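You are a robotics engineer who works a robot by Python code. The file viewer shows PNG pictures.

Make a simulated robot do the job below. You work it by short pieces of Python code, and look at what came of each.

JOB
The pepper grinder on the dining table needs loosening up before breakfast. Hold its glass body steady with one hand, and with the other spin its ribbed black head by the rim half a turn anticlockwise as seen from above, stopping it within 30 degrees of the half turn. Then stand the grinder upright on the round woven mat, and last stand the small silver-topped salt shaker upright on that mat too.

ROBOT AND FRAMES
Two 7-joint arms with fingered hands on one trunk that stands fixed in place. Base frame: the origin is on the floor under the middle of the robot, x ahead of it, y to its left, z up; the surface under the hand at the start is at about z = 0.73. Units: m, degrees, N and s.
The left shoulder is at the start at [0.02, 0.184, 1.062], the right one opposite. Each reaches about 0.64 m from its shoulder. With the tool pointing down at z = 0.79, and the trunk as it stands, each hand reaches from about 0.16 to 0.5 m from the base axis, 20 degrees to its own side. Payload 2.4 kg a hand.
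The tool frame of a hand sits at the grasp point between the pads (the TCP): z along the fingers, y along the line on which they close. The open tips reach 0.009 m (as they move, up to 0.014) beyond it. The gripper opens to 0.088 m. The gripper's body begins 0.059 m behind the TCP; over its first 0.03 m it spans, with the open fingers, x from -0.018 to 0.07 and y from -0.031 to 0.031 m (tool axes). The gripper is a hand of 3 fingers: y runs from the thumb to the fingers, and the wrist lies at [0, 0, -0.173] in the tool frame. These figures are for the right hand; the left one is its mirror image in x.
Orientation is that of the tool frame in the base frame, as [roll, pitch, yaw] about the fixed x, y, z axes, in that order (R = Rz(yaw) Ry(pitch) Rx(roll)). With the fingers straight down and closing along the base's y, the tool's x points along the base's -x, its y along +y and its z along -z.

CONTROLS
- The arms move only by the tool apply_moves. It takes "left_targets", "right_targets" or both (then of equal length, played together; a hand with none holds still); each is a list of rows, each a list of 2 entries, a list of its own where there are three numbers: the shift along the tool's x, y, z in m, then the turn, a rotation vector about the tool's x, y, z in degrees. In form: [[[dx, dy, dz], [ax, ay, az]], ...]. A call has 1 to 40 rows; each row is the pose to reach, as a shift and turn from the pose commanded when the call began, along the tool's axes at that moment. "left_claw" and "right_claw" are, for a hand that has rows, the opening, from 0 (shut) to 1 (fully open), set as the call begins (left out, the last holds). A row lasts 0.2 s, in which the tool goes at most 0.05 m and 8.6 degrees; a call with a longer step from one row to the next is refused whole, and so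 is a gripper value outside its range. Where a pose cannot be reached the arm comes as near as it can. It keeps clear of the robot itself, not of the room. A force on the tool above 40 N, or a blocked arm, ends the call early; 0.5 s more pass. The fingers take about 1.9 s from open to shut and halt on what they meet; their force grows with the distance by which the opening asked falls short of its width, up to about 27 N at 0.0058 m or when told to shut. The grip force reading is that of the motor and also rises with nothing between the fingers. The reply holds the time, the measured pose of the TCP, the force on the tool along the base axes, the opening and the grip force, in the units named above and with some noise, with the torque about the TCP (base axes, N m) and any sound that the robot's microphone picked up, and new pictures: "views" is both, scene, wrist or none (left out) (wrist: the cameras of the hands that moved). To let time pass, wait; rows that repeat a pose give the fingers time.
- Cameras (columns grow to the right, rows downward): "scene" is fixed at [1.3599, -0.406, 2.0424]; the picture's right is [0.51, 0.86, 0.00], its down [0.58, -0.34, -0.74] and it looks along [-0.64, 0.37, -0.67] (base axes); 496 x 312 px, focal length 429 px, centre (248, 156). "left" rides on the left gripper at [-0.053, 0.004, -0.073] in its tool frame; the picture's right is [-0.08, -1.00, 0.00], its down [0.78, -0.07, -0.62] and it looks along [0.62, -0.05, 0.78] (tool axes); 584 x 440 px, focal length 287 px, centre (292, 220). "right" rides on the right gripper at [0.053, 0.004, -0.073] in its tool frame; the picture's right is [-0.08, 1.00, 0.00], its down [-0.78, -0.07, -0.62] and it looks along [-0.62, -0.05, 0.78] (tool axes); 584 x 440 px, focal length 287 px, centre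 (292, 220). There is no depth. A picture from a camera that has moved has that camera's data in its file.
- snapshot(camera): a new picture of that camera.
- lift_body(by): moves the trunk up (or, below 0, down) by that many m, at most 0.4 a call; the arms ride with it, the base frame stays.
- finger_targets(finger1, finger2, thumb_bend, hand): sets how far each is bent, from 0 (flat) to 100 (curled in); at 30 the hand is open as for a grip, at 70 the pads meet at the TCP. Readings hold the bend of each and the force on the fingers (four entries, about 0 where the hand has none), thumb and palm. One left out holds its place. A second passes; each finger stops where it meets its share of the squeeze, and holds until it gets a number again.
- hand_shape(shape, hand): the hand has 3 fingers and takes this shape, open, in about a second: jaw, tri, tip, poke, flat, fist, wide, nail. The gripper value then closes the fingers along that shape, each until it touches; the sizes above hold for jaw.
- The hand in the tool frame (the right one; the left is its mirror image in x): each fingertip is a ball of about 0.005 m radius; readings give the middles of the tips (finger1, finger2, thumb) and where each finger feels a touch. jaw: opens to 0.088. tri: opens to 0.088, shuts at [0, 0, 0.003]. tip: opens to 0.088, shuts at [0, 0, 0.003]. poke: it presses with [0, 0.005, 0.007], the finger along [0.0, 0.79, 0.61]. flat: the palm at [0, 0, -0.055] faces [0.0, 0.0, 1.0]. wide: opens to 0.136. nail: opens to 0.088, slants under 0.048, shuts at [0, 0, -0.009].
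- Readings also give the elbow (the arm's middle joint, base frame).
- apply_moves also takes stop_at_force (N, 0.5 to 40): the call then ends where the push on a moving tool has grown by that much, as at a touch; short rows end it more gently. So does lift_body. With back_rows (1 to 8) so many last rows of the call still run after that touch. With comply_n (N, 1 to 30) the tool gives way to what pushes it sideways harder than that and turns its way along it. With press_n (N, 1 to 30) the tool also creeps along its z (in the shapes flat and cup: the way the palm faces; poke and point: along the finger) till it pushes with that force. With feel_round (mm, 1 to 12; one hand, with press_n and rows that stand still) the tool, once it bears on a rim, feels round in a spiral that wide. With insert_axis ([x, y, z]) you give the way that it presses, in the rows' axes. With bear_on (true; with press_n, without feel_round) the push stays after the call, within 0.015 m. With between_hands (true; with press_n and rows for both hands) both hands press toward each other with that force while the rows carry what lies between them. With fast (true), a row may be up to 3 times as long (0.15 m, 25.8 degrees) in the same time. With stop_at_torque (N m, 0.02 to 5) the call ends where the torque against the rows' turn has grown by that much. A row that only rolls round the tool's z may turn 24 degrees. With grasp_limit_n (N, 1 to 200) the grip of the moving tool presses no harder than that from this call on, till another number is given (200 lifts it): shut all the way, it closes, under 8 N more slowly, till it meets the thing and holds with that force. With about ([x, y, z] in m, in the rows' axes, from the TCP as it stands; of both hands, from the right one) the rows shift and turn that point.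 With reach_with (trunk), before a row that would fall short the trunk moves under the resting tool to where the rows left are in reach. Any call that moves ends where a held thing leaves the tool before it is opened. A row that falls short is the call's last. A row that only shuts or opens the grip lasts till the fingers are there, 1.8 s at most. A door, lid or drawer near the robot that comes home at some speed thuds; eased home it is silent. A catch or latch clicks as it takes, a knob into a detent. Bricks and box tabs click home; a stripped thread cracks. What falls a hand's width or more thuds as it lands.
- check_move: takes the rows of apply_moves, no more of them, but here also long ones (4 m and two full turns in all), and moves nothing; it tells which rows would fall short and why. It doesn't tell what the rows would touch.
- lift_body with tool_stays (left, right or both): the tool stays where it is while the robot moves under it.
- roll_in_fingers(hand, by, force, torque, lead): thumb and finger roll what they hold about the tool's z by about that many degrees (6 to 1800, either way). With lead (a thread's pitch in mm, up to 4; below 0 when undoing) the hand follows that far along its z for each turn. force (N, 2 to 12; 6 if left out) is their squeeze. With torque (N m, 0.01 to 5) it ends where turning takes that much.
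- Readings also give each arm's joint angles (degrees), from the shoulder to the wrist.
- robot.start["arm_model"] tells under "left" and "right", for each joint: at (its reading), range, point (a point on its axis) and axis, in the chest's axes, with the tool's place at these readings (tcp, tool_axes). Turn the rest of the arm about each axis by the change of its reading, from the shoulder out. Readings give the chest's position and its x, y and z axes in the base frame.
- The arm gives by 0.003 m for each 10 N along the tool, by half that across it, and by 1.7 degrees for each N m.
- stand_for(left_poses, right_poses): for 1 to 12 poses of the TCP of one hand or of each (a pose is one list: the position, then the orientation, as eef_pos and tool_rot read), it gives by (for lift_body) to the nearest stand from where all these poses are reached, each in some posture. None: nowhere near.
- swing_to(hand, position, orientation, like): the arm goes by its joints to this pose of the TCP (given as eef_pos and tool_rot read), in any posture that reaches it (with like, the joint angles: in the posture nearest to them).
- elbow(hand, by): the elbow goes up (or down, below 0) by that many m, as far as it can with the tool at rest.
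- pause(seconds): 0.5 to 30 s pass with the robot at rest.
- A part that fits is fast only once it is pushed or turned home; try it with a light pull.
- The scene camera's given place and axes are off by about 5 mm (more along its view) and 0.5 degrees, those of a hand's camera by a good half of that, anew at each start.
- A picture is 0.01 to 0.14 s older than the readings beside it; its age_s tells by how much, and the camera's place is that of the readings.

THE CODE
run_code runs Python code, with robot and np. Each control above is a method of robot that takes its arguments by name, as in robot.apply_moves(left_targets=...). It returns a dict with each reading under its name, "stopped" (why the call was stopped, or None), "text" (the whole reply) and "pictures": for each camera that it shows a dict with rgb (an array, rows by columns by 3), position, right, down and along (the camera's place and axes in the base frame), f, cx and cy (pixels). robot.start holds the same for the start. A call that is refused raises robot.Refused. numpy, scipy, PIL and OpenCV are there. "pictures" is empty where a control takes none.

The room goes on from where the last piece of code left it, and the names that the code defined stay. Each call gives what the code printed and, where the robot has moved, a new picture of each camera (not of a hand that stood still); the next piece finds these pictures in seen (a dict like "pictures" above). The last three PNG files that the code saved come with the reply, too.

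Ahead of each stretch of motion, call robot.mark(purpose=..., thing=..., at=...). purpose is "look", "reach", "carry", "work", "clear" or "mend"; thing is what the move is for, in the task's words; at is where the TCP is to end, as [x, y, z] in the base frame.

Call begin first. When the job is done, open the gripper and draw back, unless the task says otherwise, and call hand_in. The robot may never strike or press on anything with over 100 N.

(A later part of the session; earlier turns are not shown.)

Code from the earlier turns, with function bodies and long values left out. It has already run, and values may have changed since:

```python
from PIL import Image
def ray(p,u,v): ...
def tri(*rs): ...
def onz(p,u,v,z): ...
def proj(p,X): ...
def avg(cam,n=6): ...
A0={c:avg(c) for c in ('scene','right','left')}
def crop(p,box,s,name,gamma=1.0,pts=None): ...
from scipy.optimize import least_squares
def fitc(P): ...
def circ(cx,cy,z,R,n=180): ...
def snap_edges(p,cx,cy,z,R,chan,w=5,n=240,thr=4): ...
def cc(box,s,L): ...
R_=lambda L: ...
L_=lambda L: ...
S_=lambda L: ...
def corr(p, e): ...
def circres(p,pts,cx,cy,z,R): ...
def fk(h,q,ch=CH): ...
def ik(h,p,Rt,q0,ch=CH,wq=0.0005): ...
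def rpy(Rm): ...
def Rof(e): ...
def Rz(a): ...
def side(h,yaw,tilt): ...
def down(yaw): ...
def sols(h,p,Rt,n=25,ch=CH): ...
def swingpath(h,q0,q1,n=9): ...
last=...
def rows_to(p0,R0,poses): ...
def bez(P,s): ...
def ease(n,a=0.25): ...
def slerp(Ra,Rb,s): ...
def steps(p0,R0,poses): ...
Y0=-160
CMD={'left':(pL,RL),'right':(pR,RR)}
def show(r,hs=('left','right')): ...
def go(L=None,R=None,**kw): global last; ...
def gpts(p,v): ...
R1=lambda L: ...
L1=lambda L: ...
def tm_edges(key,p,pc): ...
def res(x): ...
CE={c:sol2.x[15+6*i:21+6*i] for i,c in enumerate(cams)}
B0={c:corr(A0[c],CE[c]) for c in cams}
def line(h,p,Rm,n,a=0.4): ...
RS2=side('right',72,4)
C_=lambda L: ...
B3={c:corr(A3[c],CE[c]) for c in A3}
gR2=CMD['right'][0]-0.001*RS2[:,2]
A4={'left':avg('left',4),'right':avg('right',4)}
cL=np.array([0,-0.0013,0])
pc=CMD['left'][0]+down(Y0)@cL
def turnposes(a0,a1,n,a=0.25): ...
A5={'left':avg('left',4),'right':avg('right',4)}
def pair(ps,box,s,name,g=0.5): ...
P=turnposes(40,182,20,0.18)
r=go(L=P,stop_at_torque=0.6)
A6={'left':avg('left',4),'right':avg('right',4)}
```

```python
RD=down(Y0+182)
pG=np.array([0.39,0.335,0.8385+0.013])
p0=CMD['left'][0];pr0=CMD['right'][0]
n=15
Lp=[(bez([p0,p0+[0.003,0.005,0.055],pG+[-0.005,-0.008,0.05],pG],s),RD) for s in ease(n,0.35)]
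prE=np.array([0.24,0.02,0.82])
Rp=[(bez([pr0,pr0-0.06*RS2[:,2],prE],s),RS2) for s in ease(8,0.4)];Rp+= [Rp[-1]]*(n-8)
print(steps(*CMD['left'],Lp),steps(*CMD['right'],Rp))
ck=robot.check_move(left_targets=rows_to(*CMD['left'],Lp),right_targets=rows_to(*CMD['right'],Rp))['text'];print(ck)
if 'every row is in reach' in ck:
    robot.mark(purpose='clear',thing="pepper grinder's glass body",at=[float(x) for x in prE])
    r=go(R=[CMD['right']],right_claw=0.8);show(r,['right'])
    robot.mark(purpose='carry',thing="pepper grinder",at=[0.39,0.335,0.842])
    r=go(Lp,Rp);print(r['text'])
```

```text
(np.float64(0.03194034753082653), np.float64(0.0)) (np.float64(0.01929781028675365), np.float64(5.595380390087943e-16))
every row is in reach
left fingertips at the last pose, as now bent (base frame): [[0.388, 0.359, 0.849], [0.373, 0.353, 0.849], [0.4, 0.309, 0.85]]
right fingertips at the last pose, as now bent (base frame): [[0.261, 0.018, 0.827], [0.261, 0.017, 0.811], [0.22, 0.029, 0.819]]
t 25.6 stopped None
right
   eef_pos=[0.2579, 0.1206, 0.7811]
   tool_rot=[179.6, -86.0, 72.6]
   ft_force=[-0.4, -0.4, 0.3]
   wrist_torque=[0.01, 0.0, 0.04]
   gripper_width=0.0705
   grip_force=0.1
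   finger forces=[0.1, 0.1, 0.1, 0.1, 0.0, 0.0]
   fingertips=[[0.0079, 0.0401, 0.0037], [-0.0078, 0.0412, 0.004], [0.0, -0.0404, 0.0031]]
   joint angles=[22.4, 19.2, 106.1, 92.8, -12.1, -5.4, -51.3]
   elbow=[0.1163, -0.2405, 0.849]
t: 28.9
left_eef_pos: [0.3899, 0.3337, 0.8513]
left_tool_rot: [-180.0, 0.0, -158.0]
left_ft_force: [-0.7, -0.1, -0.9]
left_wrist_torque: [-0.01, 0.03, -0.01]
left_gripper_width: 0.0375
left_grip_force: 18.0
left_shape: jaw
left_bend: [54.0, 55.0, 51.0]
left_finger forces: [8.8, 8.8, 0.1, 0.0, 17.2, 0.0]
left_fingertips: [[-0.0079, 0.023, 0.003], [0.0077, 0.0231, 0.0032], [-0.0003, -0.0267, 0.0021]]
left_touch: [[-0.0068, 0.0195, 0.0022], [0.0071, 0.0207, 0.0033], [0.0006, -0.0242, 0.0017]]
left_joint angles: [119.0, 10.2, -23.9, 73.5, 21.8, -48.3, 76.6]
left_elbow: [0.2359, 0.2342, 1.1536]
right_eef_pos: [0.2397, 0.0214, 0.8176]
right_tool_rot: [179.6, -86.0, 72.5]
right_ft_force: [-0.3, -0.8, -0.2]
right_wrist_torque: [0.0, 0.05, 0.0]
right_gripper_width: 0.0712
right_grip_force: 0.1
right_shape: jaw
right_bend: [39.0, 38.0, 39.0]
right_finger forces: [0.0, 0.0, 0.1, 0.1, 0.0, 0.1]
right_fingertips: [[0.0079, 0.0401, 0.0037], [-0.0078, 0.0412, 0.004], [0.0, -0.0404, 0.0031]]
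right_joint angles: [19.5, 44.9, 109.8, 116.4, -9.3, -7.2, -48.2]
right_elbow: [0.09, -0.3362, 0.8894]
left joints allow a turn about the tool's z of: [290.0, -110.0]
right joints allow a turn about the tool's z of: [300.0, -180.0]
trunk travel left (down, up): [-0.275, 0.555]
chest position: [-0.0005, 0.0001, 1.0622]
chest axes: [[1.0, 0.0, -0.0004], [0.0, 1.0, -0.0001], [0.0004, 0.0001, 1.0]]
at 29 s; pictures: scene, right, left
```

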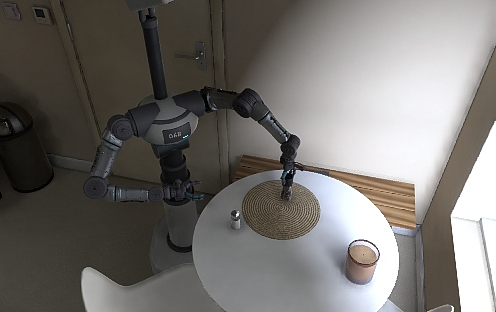

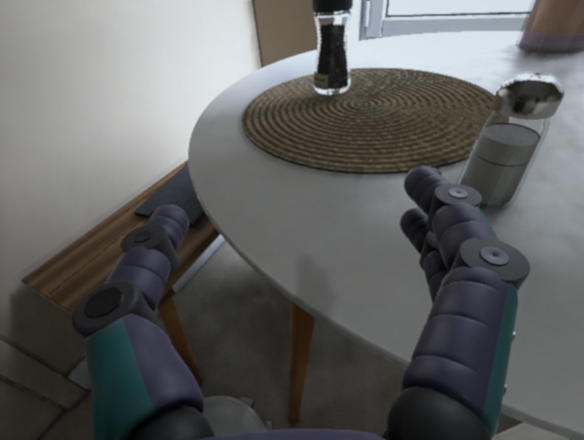

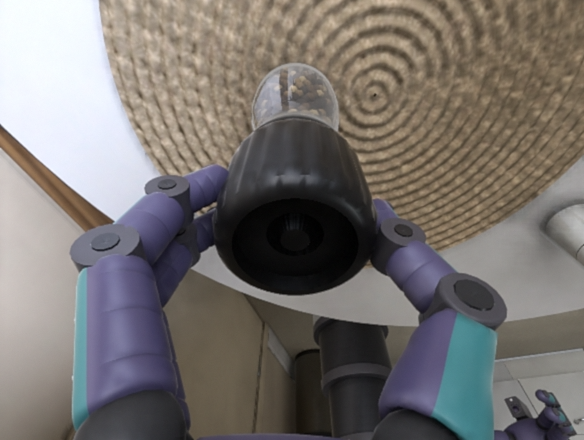

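```python
zs=[0.8485,0.846,0.8445,0.843,0.8418,0.8406,0.8394,0.8382]
r=go(L=[(np.array([0.39,0.335,z]),RD) for z in zs],stop_at_force=2.5)
show(r,['left'])
A7={'right':avg('right',4)};B7=corr(A7['right'],CE['right'])
crop(A7['right'],(445,60,584,220),7,'a.png',0.6)
crop(A7['right'],(280,0,390,120),8,'b.png',0.6)
```

```text
t 31.1 stopped stopped in row 8 (left hand): the force on the tool changed by as much as was asked; the commanded pose now lies on the row's line, as far along as the tool got
left
   eef_pos=[0.3893, 0.334, 0.8414]
   tool_rot=[-180.0, 0.1, -158.0]
   ft_force=[0.3, 0.1, -0.5]
   wrist_torque=[0.03, 0.04, -0.03]
   gripper_width=0.0381
   grip_force=18.2
   finger forces=[9.9, 9.0, 0.0, 0.0, 18.5, 0.1]
   fingertips=[[-0.0079, 0.023, 0.003], [0.008, 0.0224, 0.0032], [-0.0003, -0.0267, 0.0021]]
   joint angles=[117.2, 10.7, -23.3, 72.8, 22.1, -47.1, 76.4]
   elbow=[0.2373, 0.2429, 1.1465]
at 31 s; pictures: scene, left, a.png, b.png
```

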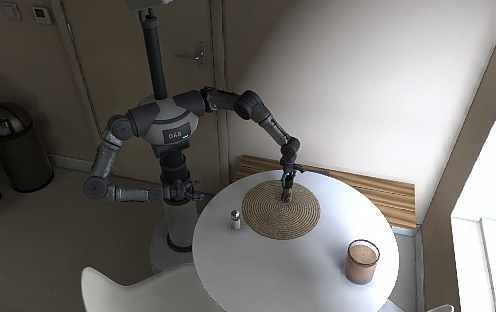

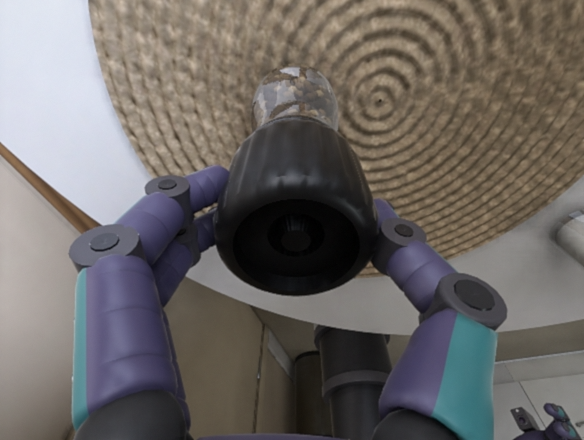

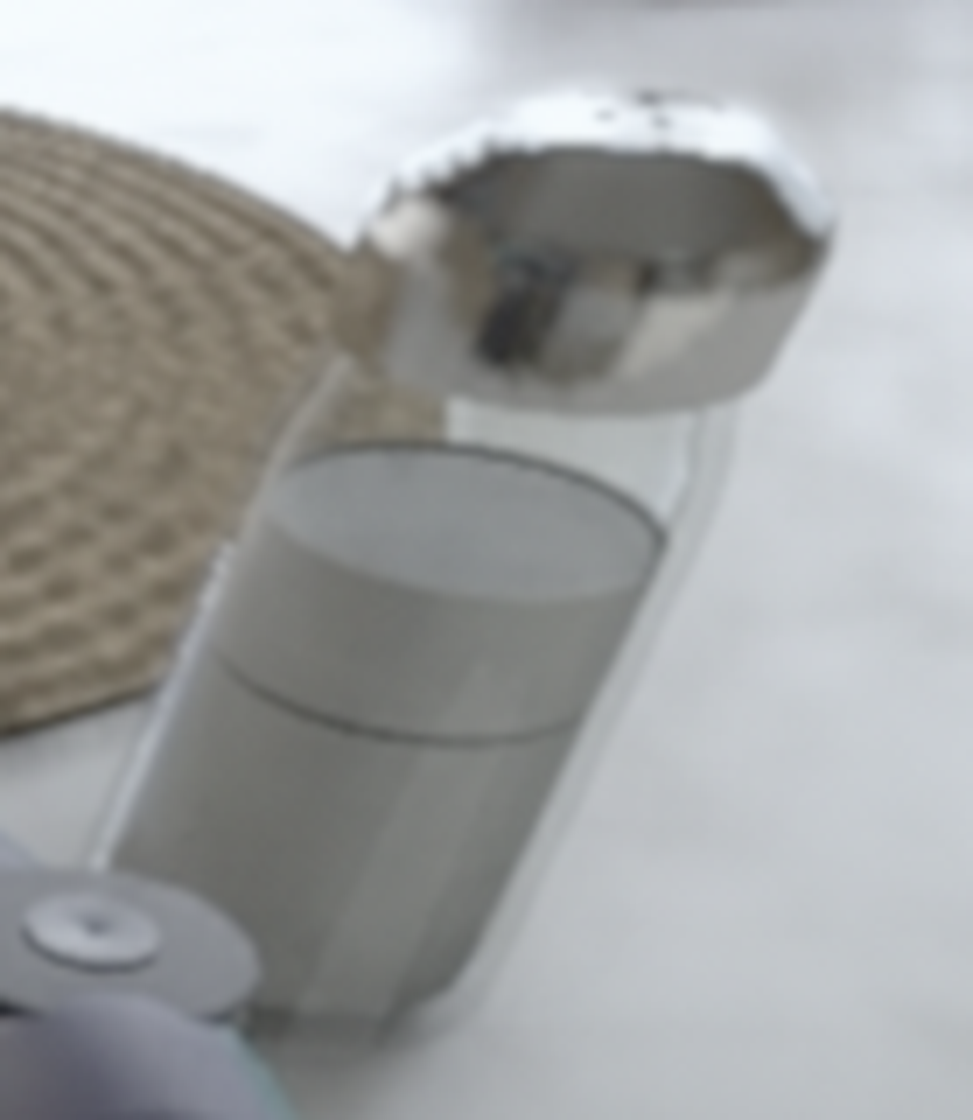

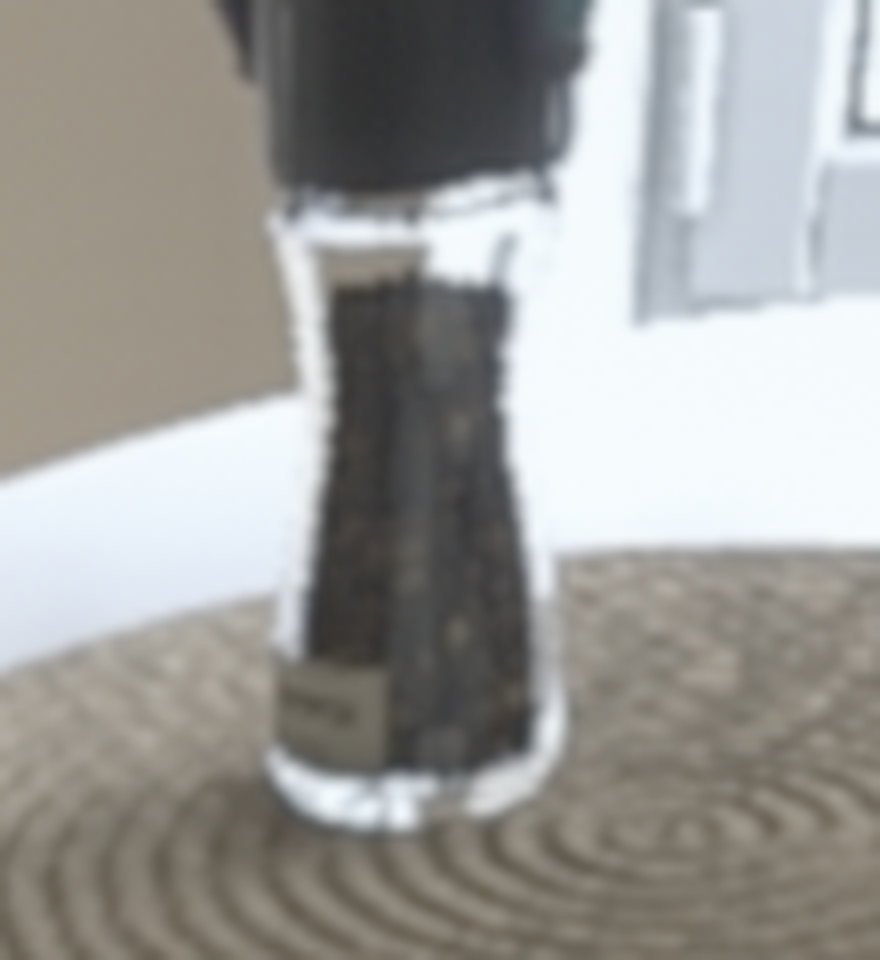

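```python
R7=lambda L:cc((445,60),7,L);L3=lambda L:cc((135,180),8,L)
a=R7([(265,500),(300,462),(390,443),(500,452),(600,490),(662,540),(620,585),(510,600),(400,585),(310,550)])
b=L3([(360,455),(420,468),(470,520),(485,580),(450,635)])
s=least_squares(lambda x:np.r_[circres(B7,a,*x),circres(B3['left'],b,*x)],[0.41,0.09,0.78,0.016],x_scale=0.01)
print(s.x,s.fun.round(1))
print('apex',tri(ray(B7,*R7([(650,108)])[0]),ray(B3['left'],*L3([(270,832)])[0]),ray(B0['right'],315+372/14,100+590/14)))
SA=s.x[:2].copy()
for pB,pts in ((B7,R7([(225,550),(95,860),(275,450),(335,360),(355,250),(700,550),(600,770),(490,990),(735,450),(770,370),(835,230)])),(B3['left'],L3([(628,265),(500,600),(452,690)]))):
  for u,w in pts:
    o,d=ray(pB,u,w);t=((SA-o[:2])@d[:2])/(d[:2]@d[:2]);X=o+t*d
    print(round(X[2],4),round(np.linalg.norm(X[:2]-SA),4))
```

```text
[0.4093271  0.0843221  0.78407745 0.01607105] [-0.5 -0.4  0.3  0.5 -0.4  0.2 -0.3  0.   0.  -0.2 -0.4  1.2  0.6  0.  -0.2]
apex (array([0.4123, 0.0873, 0.8182]), [0.0017, 0.0022, 0.0015])
0.7773 0.0173
0.7389 0.0185
0.788 0.0163
0.7971 0.0143
0.807 0.016
0.7858 0.0185
0.7634 0.02
0.7367 0.0209
0.7948 0.0172
0.8017 0.0167
0.8131 0.0161
0.7216 0.0186
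0.7834 0.018
0.7971 0.0165
at 31 s; pictures: none, as the robot has not moved
```

```python
SA=np.array([0.4105,0.0852])
p0=CMD['left'][0];preS=np.r_[SA,0.85]
ctrl=[p0,p0+[0,0,0.07],p0+[0,0,0.11],preS+[0,0.02,0.09],preS+[0,0,0.04],preS]
# equal arc-length sampling with eased speed
def curve(ctrl,n,Rm,a=0.3):
    u=np.linspace(0,1,400);C=np.array([bez(ctrl,t) for t in u]);d=np.r_[0,np.cumsum(np.linalg.norm(np.diff(C,axis=0),axis=1))]
    return [(bez(ctrl,np.interp(s*d[-1],d,u)),Rm) for s in ease(n,a)]
Lp=curve(ctrl,16,RD)
for p,_ in Lp:print(p.round(3))
print(steps(*CMD['left'],Lp))
ck=robot.check_move(left_targets=rows_to(*CMD['left'],Lp+[(np.r_[SA,0.783],RD),(np.r_[SA,0.83],RD),(np.array([0.42,0.22,0.83]),RD),(np.array([0.42,0.22,0.783]),RD)]))['text'];print(ck)
```

```text
[0.389 0.334 0.846]
[0.389 0.334 0.858]
[0.39  0.331 0.878]
[0.391 0.32  0.899]
[0.393 0.298 0.914]
[0.395 0.272 0.922]
[0.397 0.246 0.925]
[0.4   0.219 0.926]
[0.402 0.192 0.923]
[0.404 0.166 0.918]
[0.406 0.14  0.911]
[0.408 0.116 0.899]
[0.41  0.097 0.884]
[0.41  0.087 0.867]
[0.41  0.085 0.854]
[0.41  0.085 0.85 ]
(np.float64(0.02689144725489755), np.float64(0.09999999999999999))
every row is in reach
left fingertips at the last pose, as now bent (base frame): [[0.419, 0.245, 0.779], [0.404, 0.238, 0.78], [0.43, 0.195, 0.781]]
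at 31 s; pictures: scene
```

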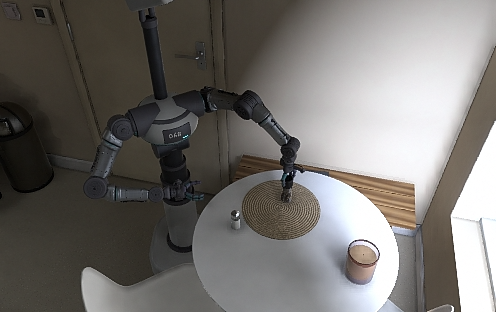

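```python
robot.mark(purpose='clear',thing="pepper grinder",at=[0.39,0.334,0.88])
r=go(L=[CMD['left']],left_claw=0.76);show(r,['left'])
robot.mark(purpose='reach',thing="salt shaker",at=[float(SA[0]),float(SA[1]),0.783])
r=go(L=Lp);show(r,['left'])
A8={'left':avg('left',4)};B8=corr(A8['left'],CE['left'])
def spts(p,c,dz=0): return np.vstack([proj(p,circ(c[0],c[1],z+dz,R,50)) for z,R in ((0.734,0.019),(0.784,0.016),(0.81,0.016),(0.818,0.001))])
crop(A8['left'],(225,50,365,220),6,'a.png',0.8,spts(B8,SA))
```

```text
t 32.7 stopped None
left
   eef_pos=[0.3894, 0.334, 0.8417]
   tool_rot=[-180.0, 0.1, -158.0]
   ft_force=[0.5, 0.2, 0.5]
   wrist_torque=[0.02, 0.01, -0.01]
   gripper_width=0.0655
   grip_force=0.1
   finger forces=[0.0, 0.0, 0.1, 0.0, 0.0, 0.0]
   fingertips=[[-0.0092, 0.0385, 0.0037], [0.008, 0.0387, 0.0046], [0.0001, -0.0387, 0.0034]]
   joint angles=[117.2, 10.7, -23.3, 72.8, 22.1, -47.1, 76.3]
   elbow=[0.2373, 0.2429, 1.1465]
t 36.1 stopped None
left
   eef_pos=[0.4118, 0.0858, 0.8499]
   tool_rot=[-180.0, 0.1, -158.0]
   ft_force=[-0.2, 0.1, 0.2]
   wrist_torque=[-0.02, 0.0, -0.02]
   gripper_width=0.0661
   grip_force=0.1
   finger forces=[0.1, 0.1, 0.0, 0.0, 0.0, 0.0]
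   fingertips=[[-0.0082, 0.0374, 0.0021], [0.008, 0.0387, 0.0046], [0.0001, -0.0387, 0.0034]]
   joint angles=[119.4, -14.7, 3.5, 70.8, 5.6, -47.6, 122.8]
   elbow=[0.236, 0.12, 1.1507]
at 36 s; pictures: scene, left, a.png
```

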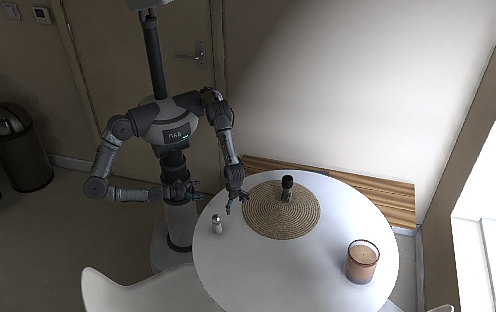

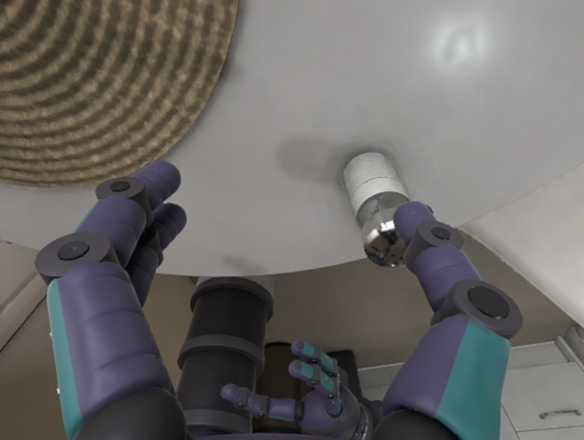

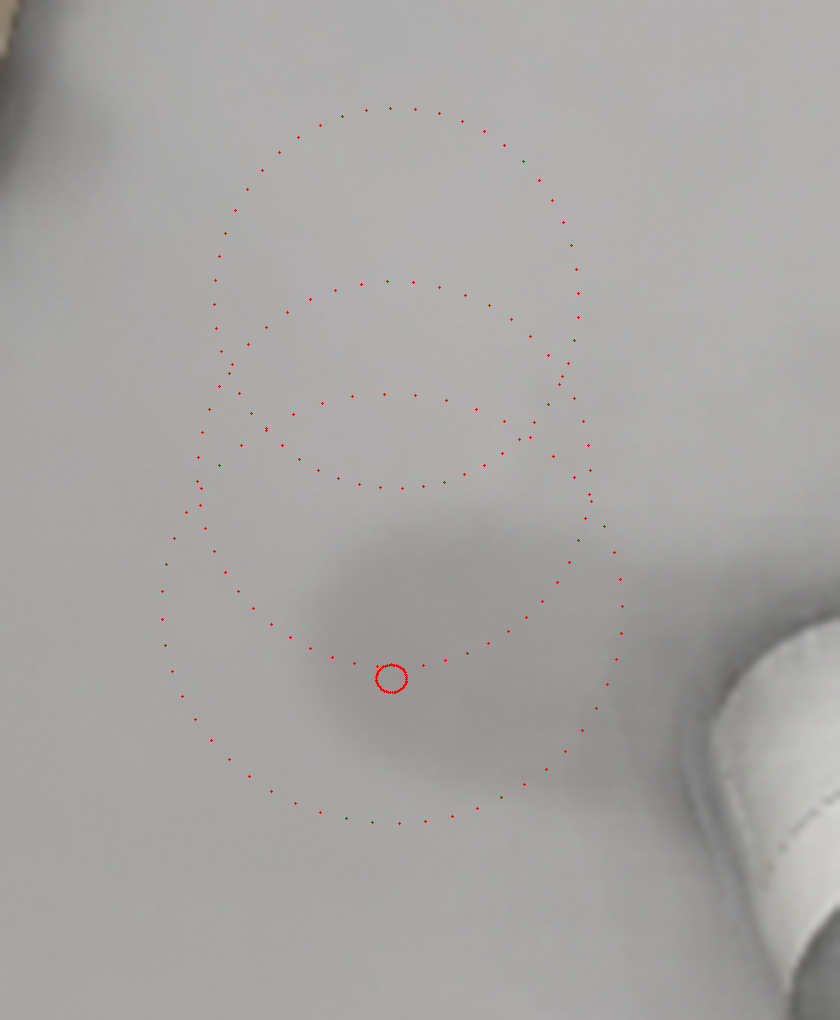

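```python
print(last['text'])
A8={c:avg(c,4) for c in ('left','right','scene')};B8={c:corr(A8[c],CE[c]) for c in A8}
crop(A8['left'],(320,135,440,280),7,'a.png',0.9)
crop(A8['right'],(0,0,584,440),2,'b.png',0.7)
pair([A0['scene'],A8['scene']],(190,160,330,260),5,'c.png',0.7)
print(np.abs(A8['left']['rgb'][140:270,335:420]-seen['left']['rgb'][140:270,335:420]).mean())
```

```text
t: 36.1
left_eef_pos: [0.4118, 0.0858, 0.8499]
left_tool_rot: [-180.0, 0.1, -158.0]
left_ft_force: [-0.2, 0.1, 0.2]
left_wrist_torque: [-0.02, 0.0, -0.02]
left_gripper_width: 0.0661
left_grip_force: 0.1
left_shape: jaw
left_bend: [40.0, 40.0, 40.0]
left_finger forces: [0.1, 0.1, 0.0, 0.0, 0.0, 0.0]
left_fingertips: [[-0.0082, 0.0374, 0.0021], [0.008, 0.0387, 0.0046], [0.0001, -0.0387, 0.0034]]
left_joint angles: [119.4, -14.7, 3.5, 70.8, 5.6, -47.6, 122.8]
left_elbow: [0.236, 0.12, 1.1507]
right_eef_pos: [0.2396, 0.0213, 0.8176]
right_tool_rot: [179.5, -86.0, 72.7]
right_ft_force: [0.1, -0.6, -1.0]
right_wrist_torque: [0.02, 0.03, 0.02]
right_gripper_width: 0.0712
right_grip_force: 0.0
right_shape: jaw
right_bend: [39.0, 38.0, 39.0]
right_finger forces: [0.1, 0.0, 0.2, 0.0, 0.0, 0.1]
right_fingertips: [[0.0079, 0.0401, 0.0037], [-0.0078, 0.0412, 0.004], [0.0, -0.0404, 0.0031]]
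right_joint angles: [19.5, 45.0, 109.8, 116.5, -9.3, -7.1, -48.1]
right_elbow: [0.09, -0.3362, 0.8894]
left joints allow a turn about the tool's z of: [330.0, -60.0]
trunk travel left (down, up): [-0.275, 0.555]
chest position: [-0.0002, -0.0001, 1.0609]
chest axes: [[1.0, 0.0, -0.0002], [0.0, 1.0, 0.0], [0.0002, 0.0, 1.0]]
1.1832051282051281
at 36 s; pictures: a.png, b.png, c.png
```

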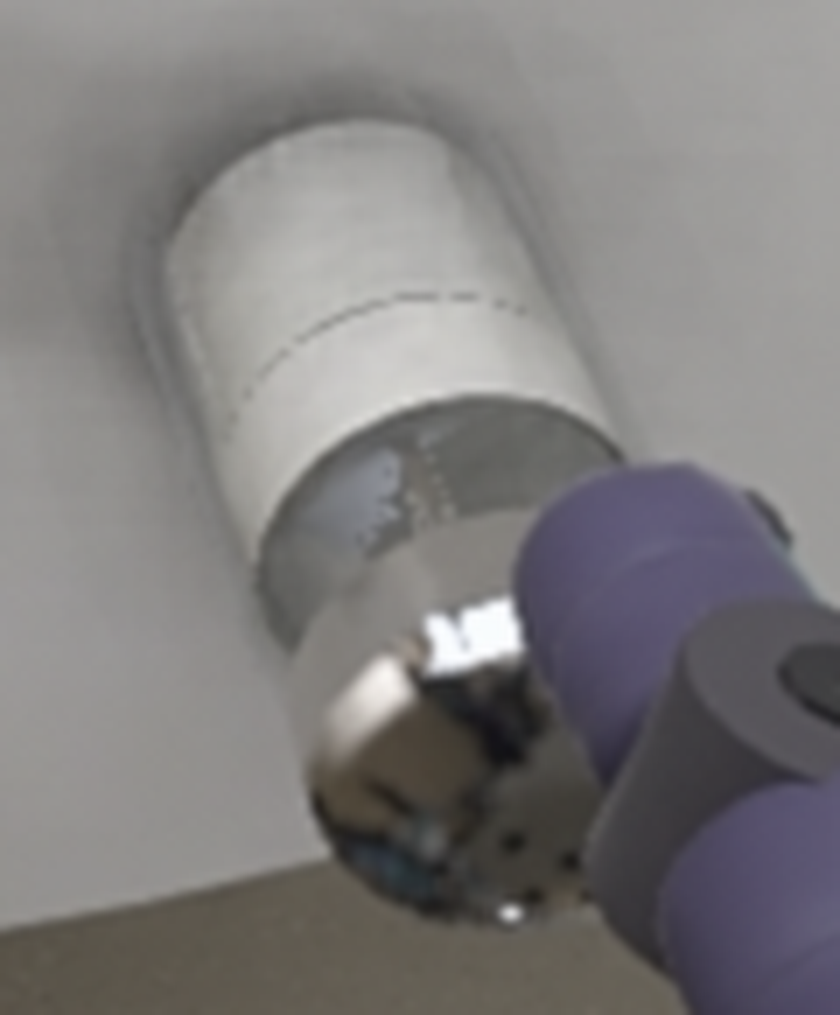

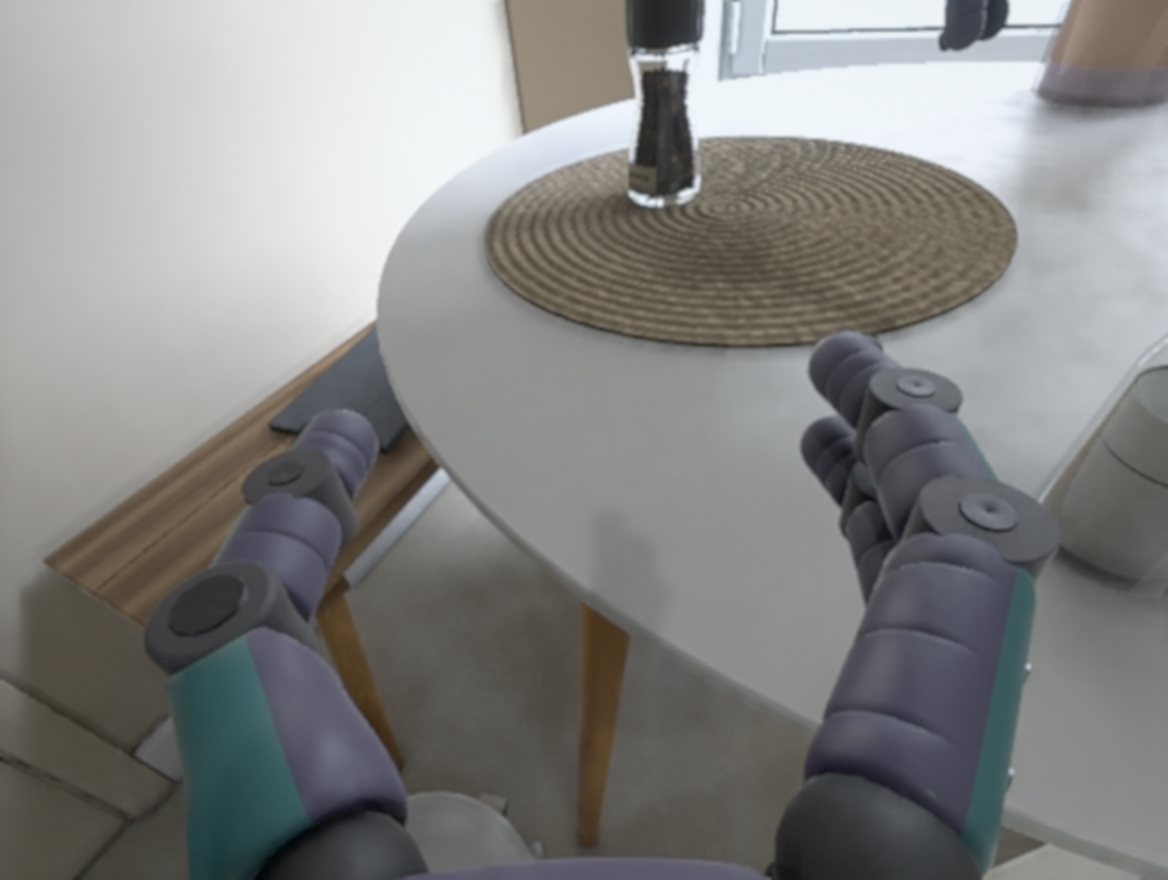

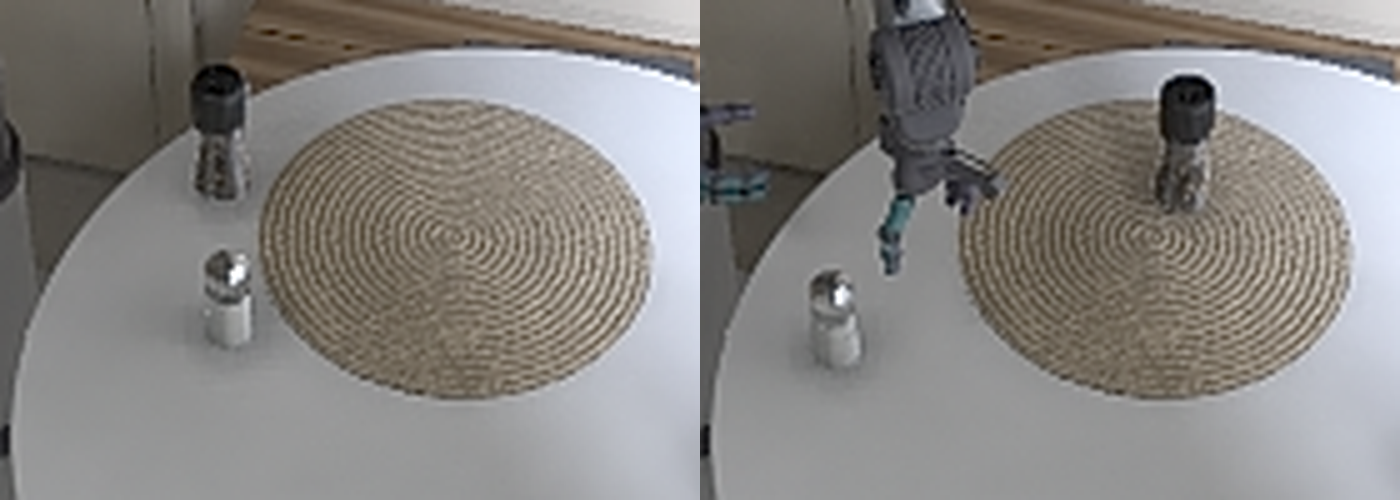

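```python
L8=lambda L:cc((320,135),7,L)
a=L8([(258,585),(285,505),(350,435),(420,402),(490,394),(560,412),(620,455),(275,635)])
b=L8([(167,265),(200,195),(270,140),(360,119),(440,135)])
for zz in (0.784,0.785):
    s=least_squares(lambda x:circres(B8['left'],a,x[0],x[1],zz,x[2]),[0.38,0.02,0.016],x_scale=0.01);print(s.x,s.fun.round(1))
s=least_squares(lambda x:circres(B8['left'],b,x[0],x[1],0.737,x[2]),[0.38,0.02,0.016],x_scale=0.01);print(s.x,s.fun.round(1))
print('apex',onz(B8['left'],*L8([(545,862)])[0],0.8175), onz(B8['scene'],190+(832-700)/5,160+282/5,0.8175))
c=np.array([(1102,435),(1120,458),(1160,482)])/2
s=least_squares(lambda x:np.r_[circres(B8['left'],a,x[0],x[1],0.7845,0.0163),circres(B8['left'],b,x[0],x[1],x[2],0.0168)],[0.38,0.02,0.737],x_scale=0.01);print(s.x,s.fun.round(1))
SA=s.x[:2].copy()
crop(A8['left'],(320,135,440,280),7,'a.png',0.9,spts(B8['left'],SA))
crop(A8['right'],(484,140,584,320),5,'b.png',0.7,spts(B8['right'],SA))
for yaw in (22,10,0):
    Rm=down(yaw)
    print(yaw,robot.check_move(left_targets=rows_to(*CMD['left'],[(np.r_[SA,0.845],Rm),(np.r_[SA,0.783],Rm),(np.r_[SA,0.82],Rm),(np.array([0.42,0.22,0.82]),Rm),(np.array([0.42,0.22,0.783]),Rm)]))['text'])
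q,e=ik('left',np.r_[SA,0.783],RD,np.array(last['left_joint angles']),wq=0.002);print(q.round(0),e)
```

```text
[0.39073895 0.01262622 0.01597099] [ 0.1 -0.7  0.1  0.4  0.3 -0.3 -0.   0.2]
[0.39122265 0.013321   0.01585486] [ 0.1 -0.7  0.1  0.4  0.3 -0.3 -0.   0.2]
[0.39149067 0.01308626 0.0175949 ] [-0.1  0.1  0.  -0.2  0.1]
apex [0.3877493  0.01183656 0.8175    ] [0.39242182 0.01515459 0.8175    ]
[0.39080572 0.01248272 0.73332177] [-0.1 -0.6  0.3  0.6  0.3 -0.6 -0.8 -0.3  0.2 -0.1 -0.3 -0.1  0.9]
22 every row is in reach
left fingertips at the last pose, as now bent (base frame): [[0.413, 0.259, 0.779], [0.398, 0.253, 0.779], [0.435, 0.184, 0.78]]
10 every row is in reach
left fingertips at the last pose, as now bent (base frame): [[0.421, 0.259, 0.779], [0.405, 0.257, 0.778], [0.427, 0.182, 0.78]]
0 every row is in reach
left fingertips at the last pose, as now bent (base frame): [[0.428, 0.258, 0.779], [0.412, 0.259, 0.778], [0.42, 0.181, 0.78]]
[106. -23.   9.  62.  -3. -44. 139.] 0.0009542843406403576
at 36 s; pictures: scene, a.png, b.png
```

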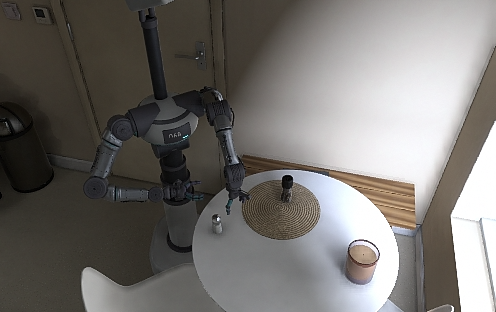

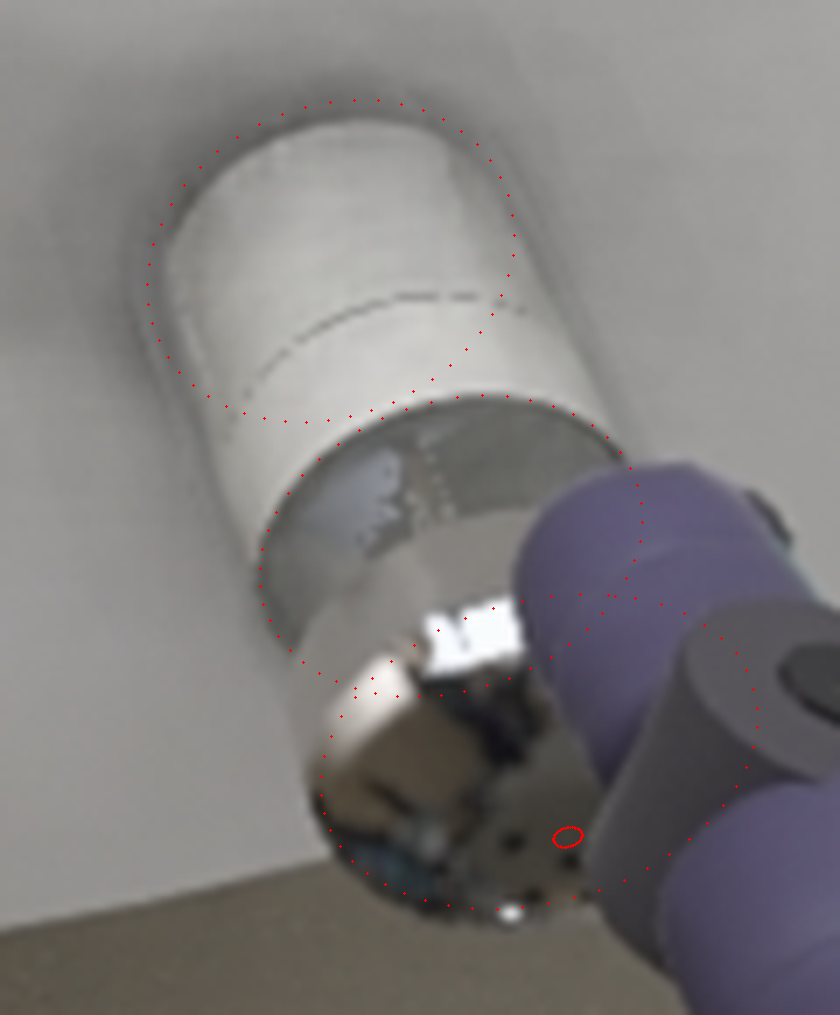

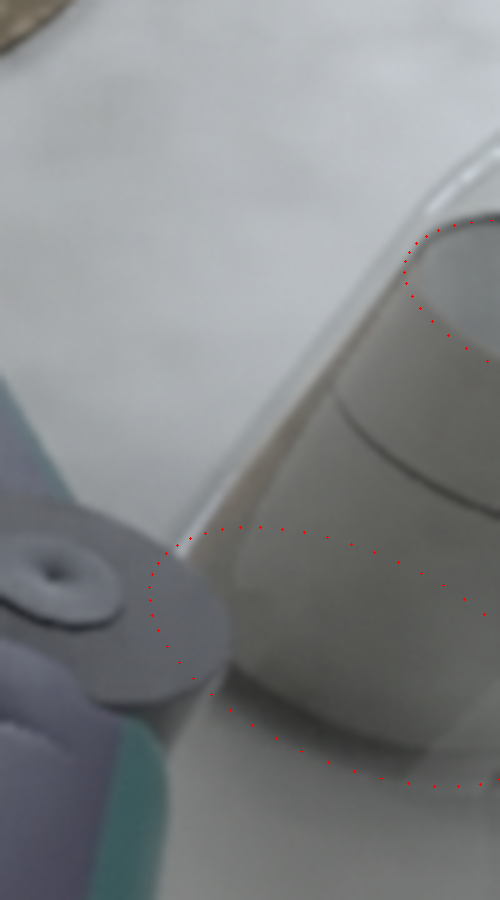

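```python
SA=np.array([0.3906,0.0128])
robot.mark(purpose='reach',thing="salt shaker",at=[float(SA[0]),float(SA[1]),0.783])
p0=CMD['left'][0];preS=np.r_[SA,0.836]
Lp=curve([p0,np.r_[SA,0.856],preS],6,RD,0.4)
r=go(L=Lp,left_claw=0.72);show(r,['left'])
A9={'left':avg('left',4)};B9=corr(A9['left'],CE['left'])
crop(A9['left'],(225,60,365,230),6,'a.png',0.9,spts(B9,SA))
```

```text
t 37.7 stopped None
left
   eef_pos=[0.392, 0.0117, 0.8357]
   tool_rot=[-180.0, 0.1, -158.0]
   ft_force=[-0.4, 0.2, 0.8]
   wrist_torque=[-0.04, 0.0, -0.02]
   gripper_width=0.0625
   grip_force=0.1
   finger forces=[0.0, 0.0, 0.0, 0.0, 0.0, 0.0]
   fingertips=[[-0.0074, 0.0371, 0.0034], [0.0085, 0.0371, 0.0033], [0.0, -0.038, 0.0026]]
   joint angles=[116.5, -19.0, 16.0, 67.4, -8.2, -47.8, 141.5]
   elbow=[0.2328, 0.0971, 1.1377]
at 38 s; pictures: scene, left, a.png
```

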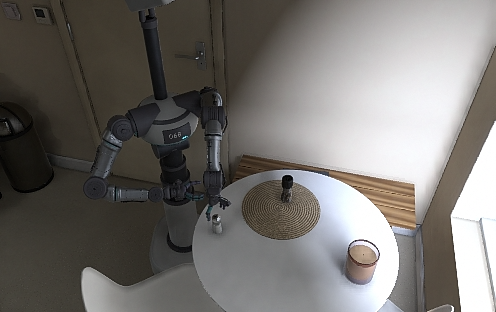

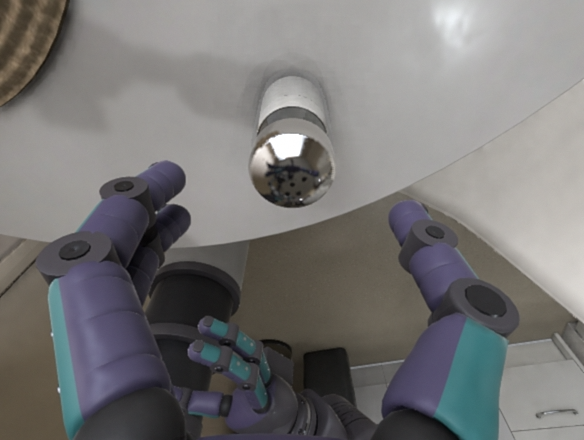

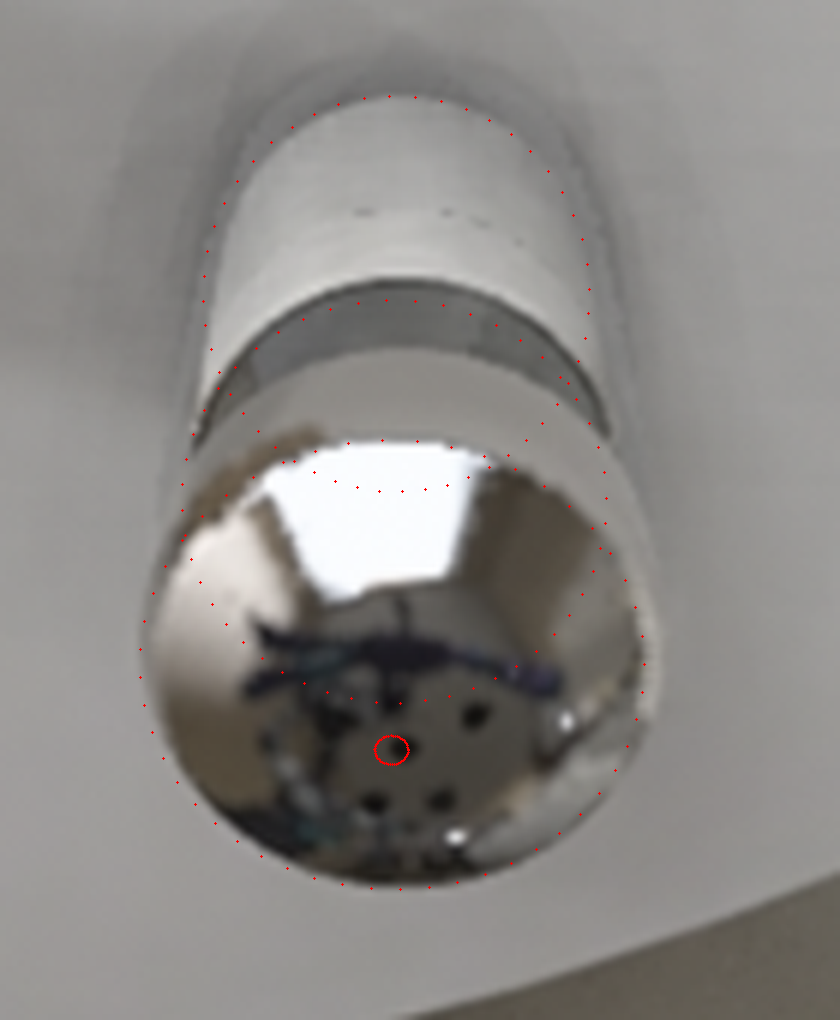

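```python
gS=np.array([0.3904,0.0130,0.784])
r=go(L=line('left',gS,RD,5));show(r,['left'])
if not r['stopped']:
    r=go(L=[CMD['left']],left_claw=0.0,grasp_limit_n=10);show(r,['left']);print(r.get('left_touch'))
```

```text
t 38.9 stopped None
left
   eef_pos=[0.3896, 0.0117, 0.7842]
   tool_rot=[-180.0, 0.1, -158.0]
   ft_force=[0.9, 0.0, 0.8]
   wrist_torque=[-0.03, 0.03, -0.01]
   gripper_width=0.0625
   grip_force=0.1
   finger forces=[0.0, 0.0, 0.1, 0.1, 0.0, 0.0]
   fingertips=[[-0.0074, 0.0371, 0.0034], [0.0085, 0.0371, 0.0033], [0.0, -0.038, 0.0026]]
   joint angles=[106.8, -20.8, 12.3, 62.6, -8.7, -43.4, 141.6]
   elbow=[0.2382, 0.0958, 1.1003]
t 41.1 stopped None
left
   eef_pos=[0.3898, 0.0115, 0.7838]
   tool_rot=[-180.0, 0.1, -158.0]
   ft_force=[0.0, 0.4, -0.1]
   wrist_torque=[0.0, -0.03, 0.03]
   gripper_width=0.0305
   grip_force=10.3
   finger forces=[4.6, 3.9, 0.1, 0.0, 8.4, 0.1]
   fingertips=[[-0.0086, 0.0189, 0.0032], [0.0082, 0.0184, 0.0028], [0.0001, -0.0238, 0.0026]]
   joint angles=[106.7, -20.8, 12.3, 62.4, -8.7, -43.4, 141.7]
   elbow=[0.2382, 0.0958, 1.1003]
[[-0.0061, 0.0155, 0.004], [0.0064, 0.0151, 0.0024], [-0.0017, -0.02, 0.0037]]
at 41 s; pictures: scene, left
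```

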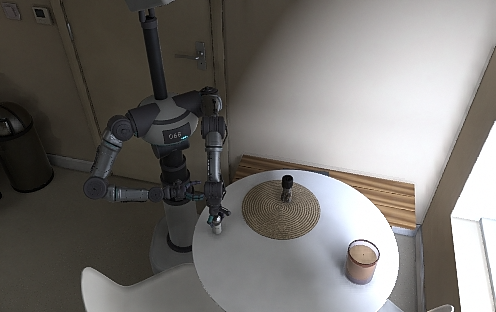

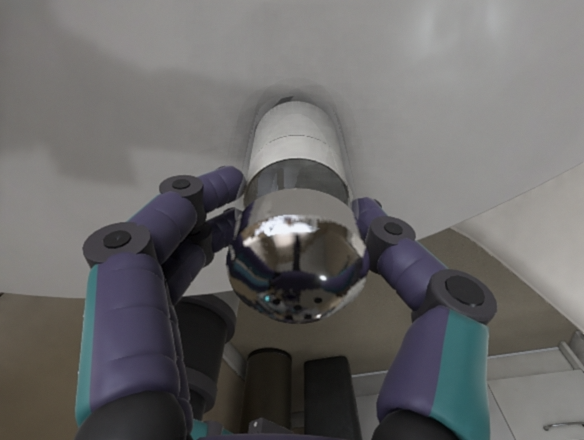

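```python
pS=np.array([0.42,0.222,0.795]);p0=CMD['left'][0]
robot.mark(purpose='carry',thing="salt shaker",at=[0.42,0.222,0.787])
Lp=curve([p0,p0+[0,0.003,0.06],pS+[0,-0.005,0.055],pS],14,RD,0.35);print(steps(*CMD['left'],Lp))
r=go(L=Lp);show(r,['left'])
```

```text
(np.float64(0.02337654002652955), np.float64(0.0))
t 44.2 stopped None
left
   eef_pos=[0.4201, 0.2223, 0.7964]
   tool_rot=[-180.0, 0.1, -158.0]
   ft_force=[0.2, 0.5, -1.2]
   wrist_torque=[0.01, -0.02, -0.01]
   gripper_width=0.0303
   grip_force=10.5
   finger forces=[4.7, 3.9, 0.0, 0.0, 8.7, 0.1]
   fingertips=[[-0.0086, 0.0189, 0.0032], [0.0079, 0.0175, 0.0029], [0.0001, -0.0238, 0.0026]]
   joint angles=[109.1, 11.1, 7.4, 67.4, -15.6, -42.7, 115.5]
   elbow=[0.2501, 0.2285, 1.1165]
at 44 s; pictures: scene, left
```

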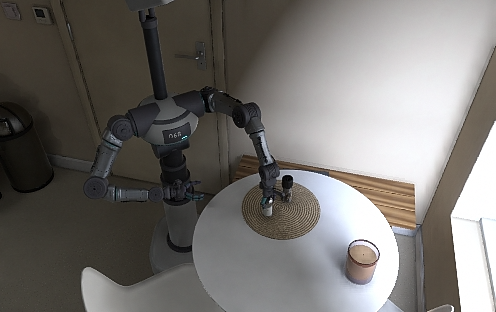

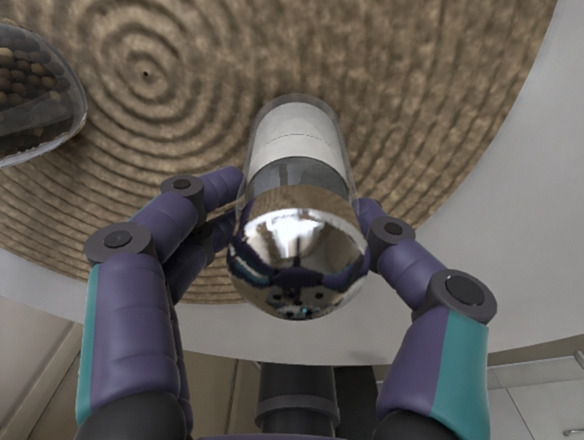

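```python
zs=[0.792,0.7898,0.7883,0.7871,0.786,0.785,0.784,0.783]
r=go(L=[(np.array([0.42,0.222,z]),RD) for z in zs],stop_at_force=2.5)
show(r,['left'])
```

```text
t 45.8 stopped stopped in row 6 (left hand): the force on the tool changed by as much as was asked; the commanded pose now lies on the row's line, as far along as the tool got
left
   eef_pos=[0.4209, 0.223, 0.7874]
   tool_rot=[-180.0, 0.1, -158.0]
   ft_force=[-1.2, 0.1, -0.2]
   wrist_torque=[0.04, -0.01, 0.02]
   gripper_width=0.0303
   grip_force=10.0
   finger forces=[5.0, 4.1, 0.0, 0.0, 8.7, 0.0]
   fingertips=[[-0.0086, 0.0189, 0.0032], [0.0079, 0.0175, 0.0029], [0.0001, -0.0238, 0.0026]]
   joint angles=[107.6, 11.9, 9.3, 66.4, -18.4, -42.6, 117.2]
   elbow=[0.2515, 0.2293, 1.1089]
at 46 s; pictures: scene, left
```

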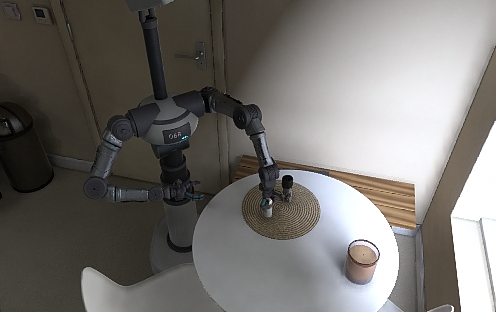

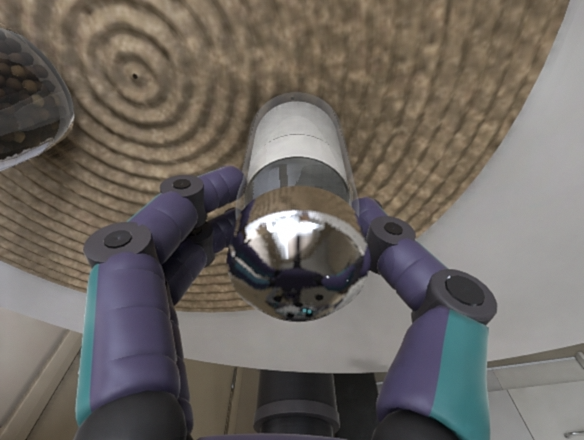

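```python
pE=np.array([0.37,0.21,0.96]);p0=CMD['left'][0]
robot.mark(purpose='clear',thing="salt shaker",at=[float(x) for x in pE])
r=go(L=[CMD['left']],left_claw=0.76);show(r,['left'])
Lp=curve([p0,p0+[0,0,0.09],p0+[0,0,0.14],pE],10,RD,0.35)
r=go(L=Lp);show(r)
A10={c:avg(c,4) for c in ('left','right','scene')};B10={c:corr(A10[c],CE[c]) for c in A10}
crop(A10['right'],(220,0,530,200),4,'a.png',0.7,np.vstack([spts(B10['right'],[0.4215,0.2215],0.003)[::2]]))
pair([A0['scene'],A10['scene']],(70,130,430,312),2,'b.png',0.7)
crop(A10['scene'],(230,160,330,250),10,'c.png',0.7)
```

```text
t 47.6 stopped None
left
   eef_pos=[0.4205, 0.2234, 0.7869]
   tool_rot=[-180.0, 0.1, -158.0]
   ft_force=[0.2, 0.7, -0.3]
   wrist_torque=[0.0, 0.03, -0.04]
   gripper_width=0.067
   grip_force=0.0
   finger forces=[0.0, 0.0, 0.1, 0.0, 0.0, 0.0]
   fingertips=[[-0.0081, 0.0395, 0.0044], [0.008, 0.0392, 0.0044], [0.0002, -0.0388, 0.0032]]
   joint angles=[107.6, 12.0, 9.2, 66.6, -18.4, -42.5, 117.2]
   elbow=[0.2531, 0.2308, 1.1055]
t 50.2 stopped None
left
   eef_pos=[0.3699, 0.2095, 0.9609]
   tool_rot=[-180.0, 0.1, -158.0]
   ft_force=[0.7, 0.6, 0.4]
   wrist_torque=[0.01, -0.01, 0.0]
   gripper_width=0.0671
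   grip_force=0.0
   finger forces=[0.0, 0.0, 0.0, 0.1, 0.2, 0.0]
   fingertips=[[-0.0081, 0.0395, 0.0044], [0.008, 0.0392, 0.0044], [0.0002, -0.0388, 0.0032]]
   joint angles=[145.5, 12.3, 7.0, 92.1, -17.1, -55.1, 120.8]
   elbow=[0.1731, 0.2323, 1.2391]
right
   eef_pos=[0.2396, 0.0213, 0.8176]
   tool_rot=[179.5, -85.9, 72.6]
   ft_force=[-0.3, -0.5, 0.5]
   wrist_torque=[0.0, 0.01, 0.0]
   gripper_width=0.0712
   grip_force=0.0
   finger forces=[0.0, 0.1, 0.1, 0.0, 0.0, 0.0]
   fingertips=[[0.0079, 0.0401, 0.0037], [-0.0078, 0.0412, 0.004], [0.0, -0.0404, 0.0031]]
   joint angles=[19.6, 45.1, 109.8, 116.7, -9.3, -6.9, -48.0]
   elbow=[0.0927, -0.3341, 0.8859]
at 50 s; pictures: scene, left, a.png, b.png, c.png
```

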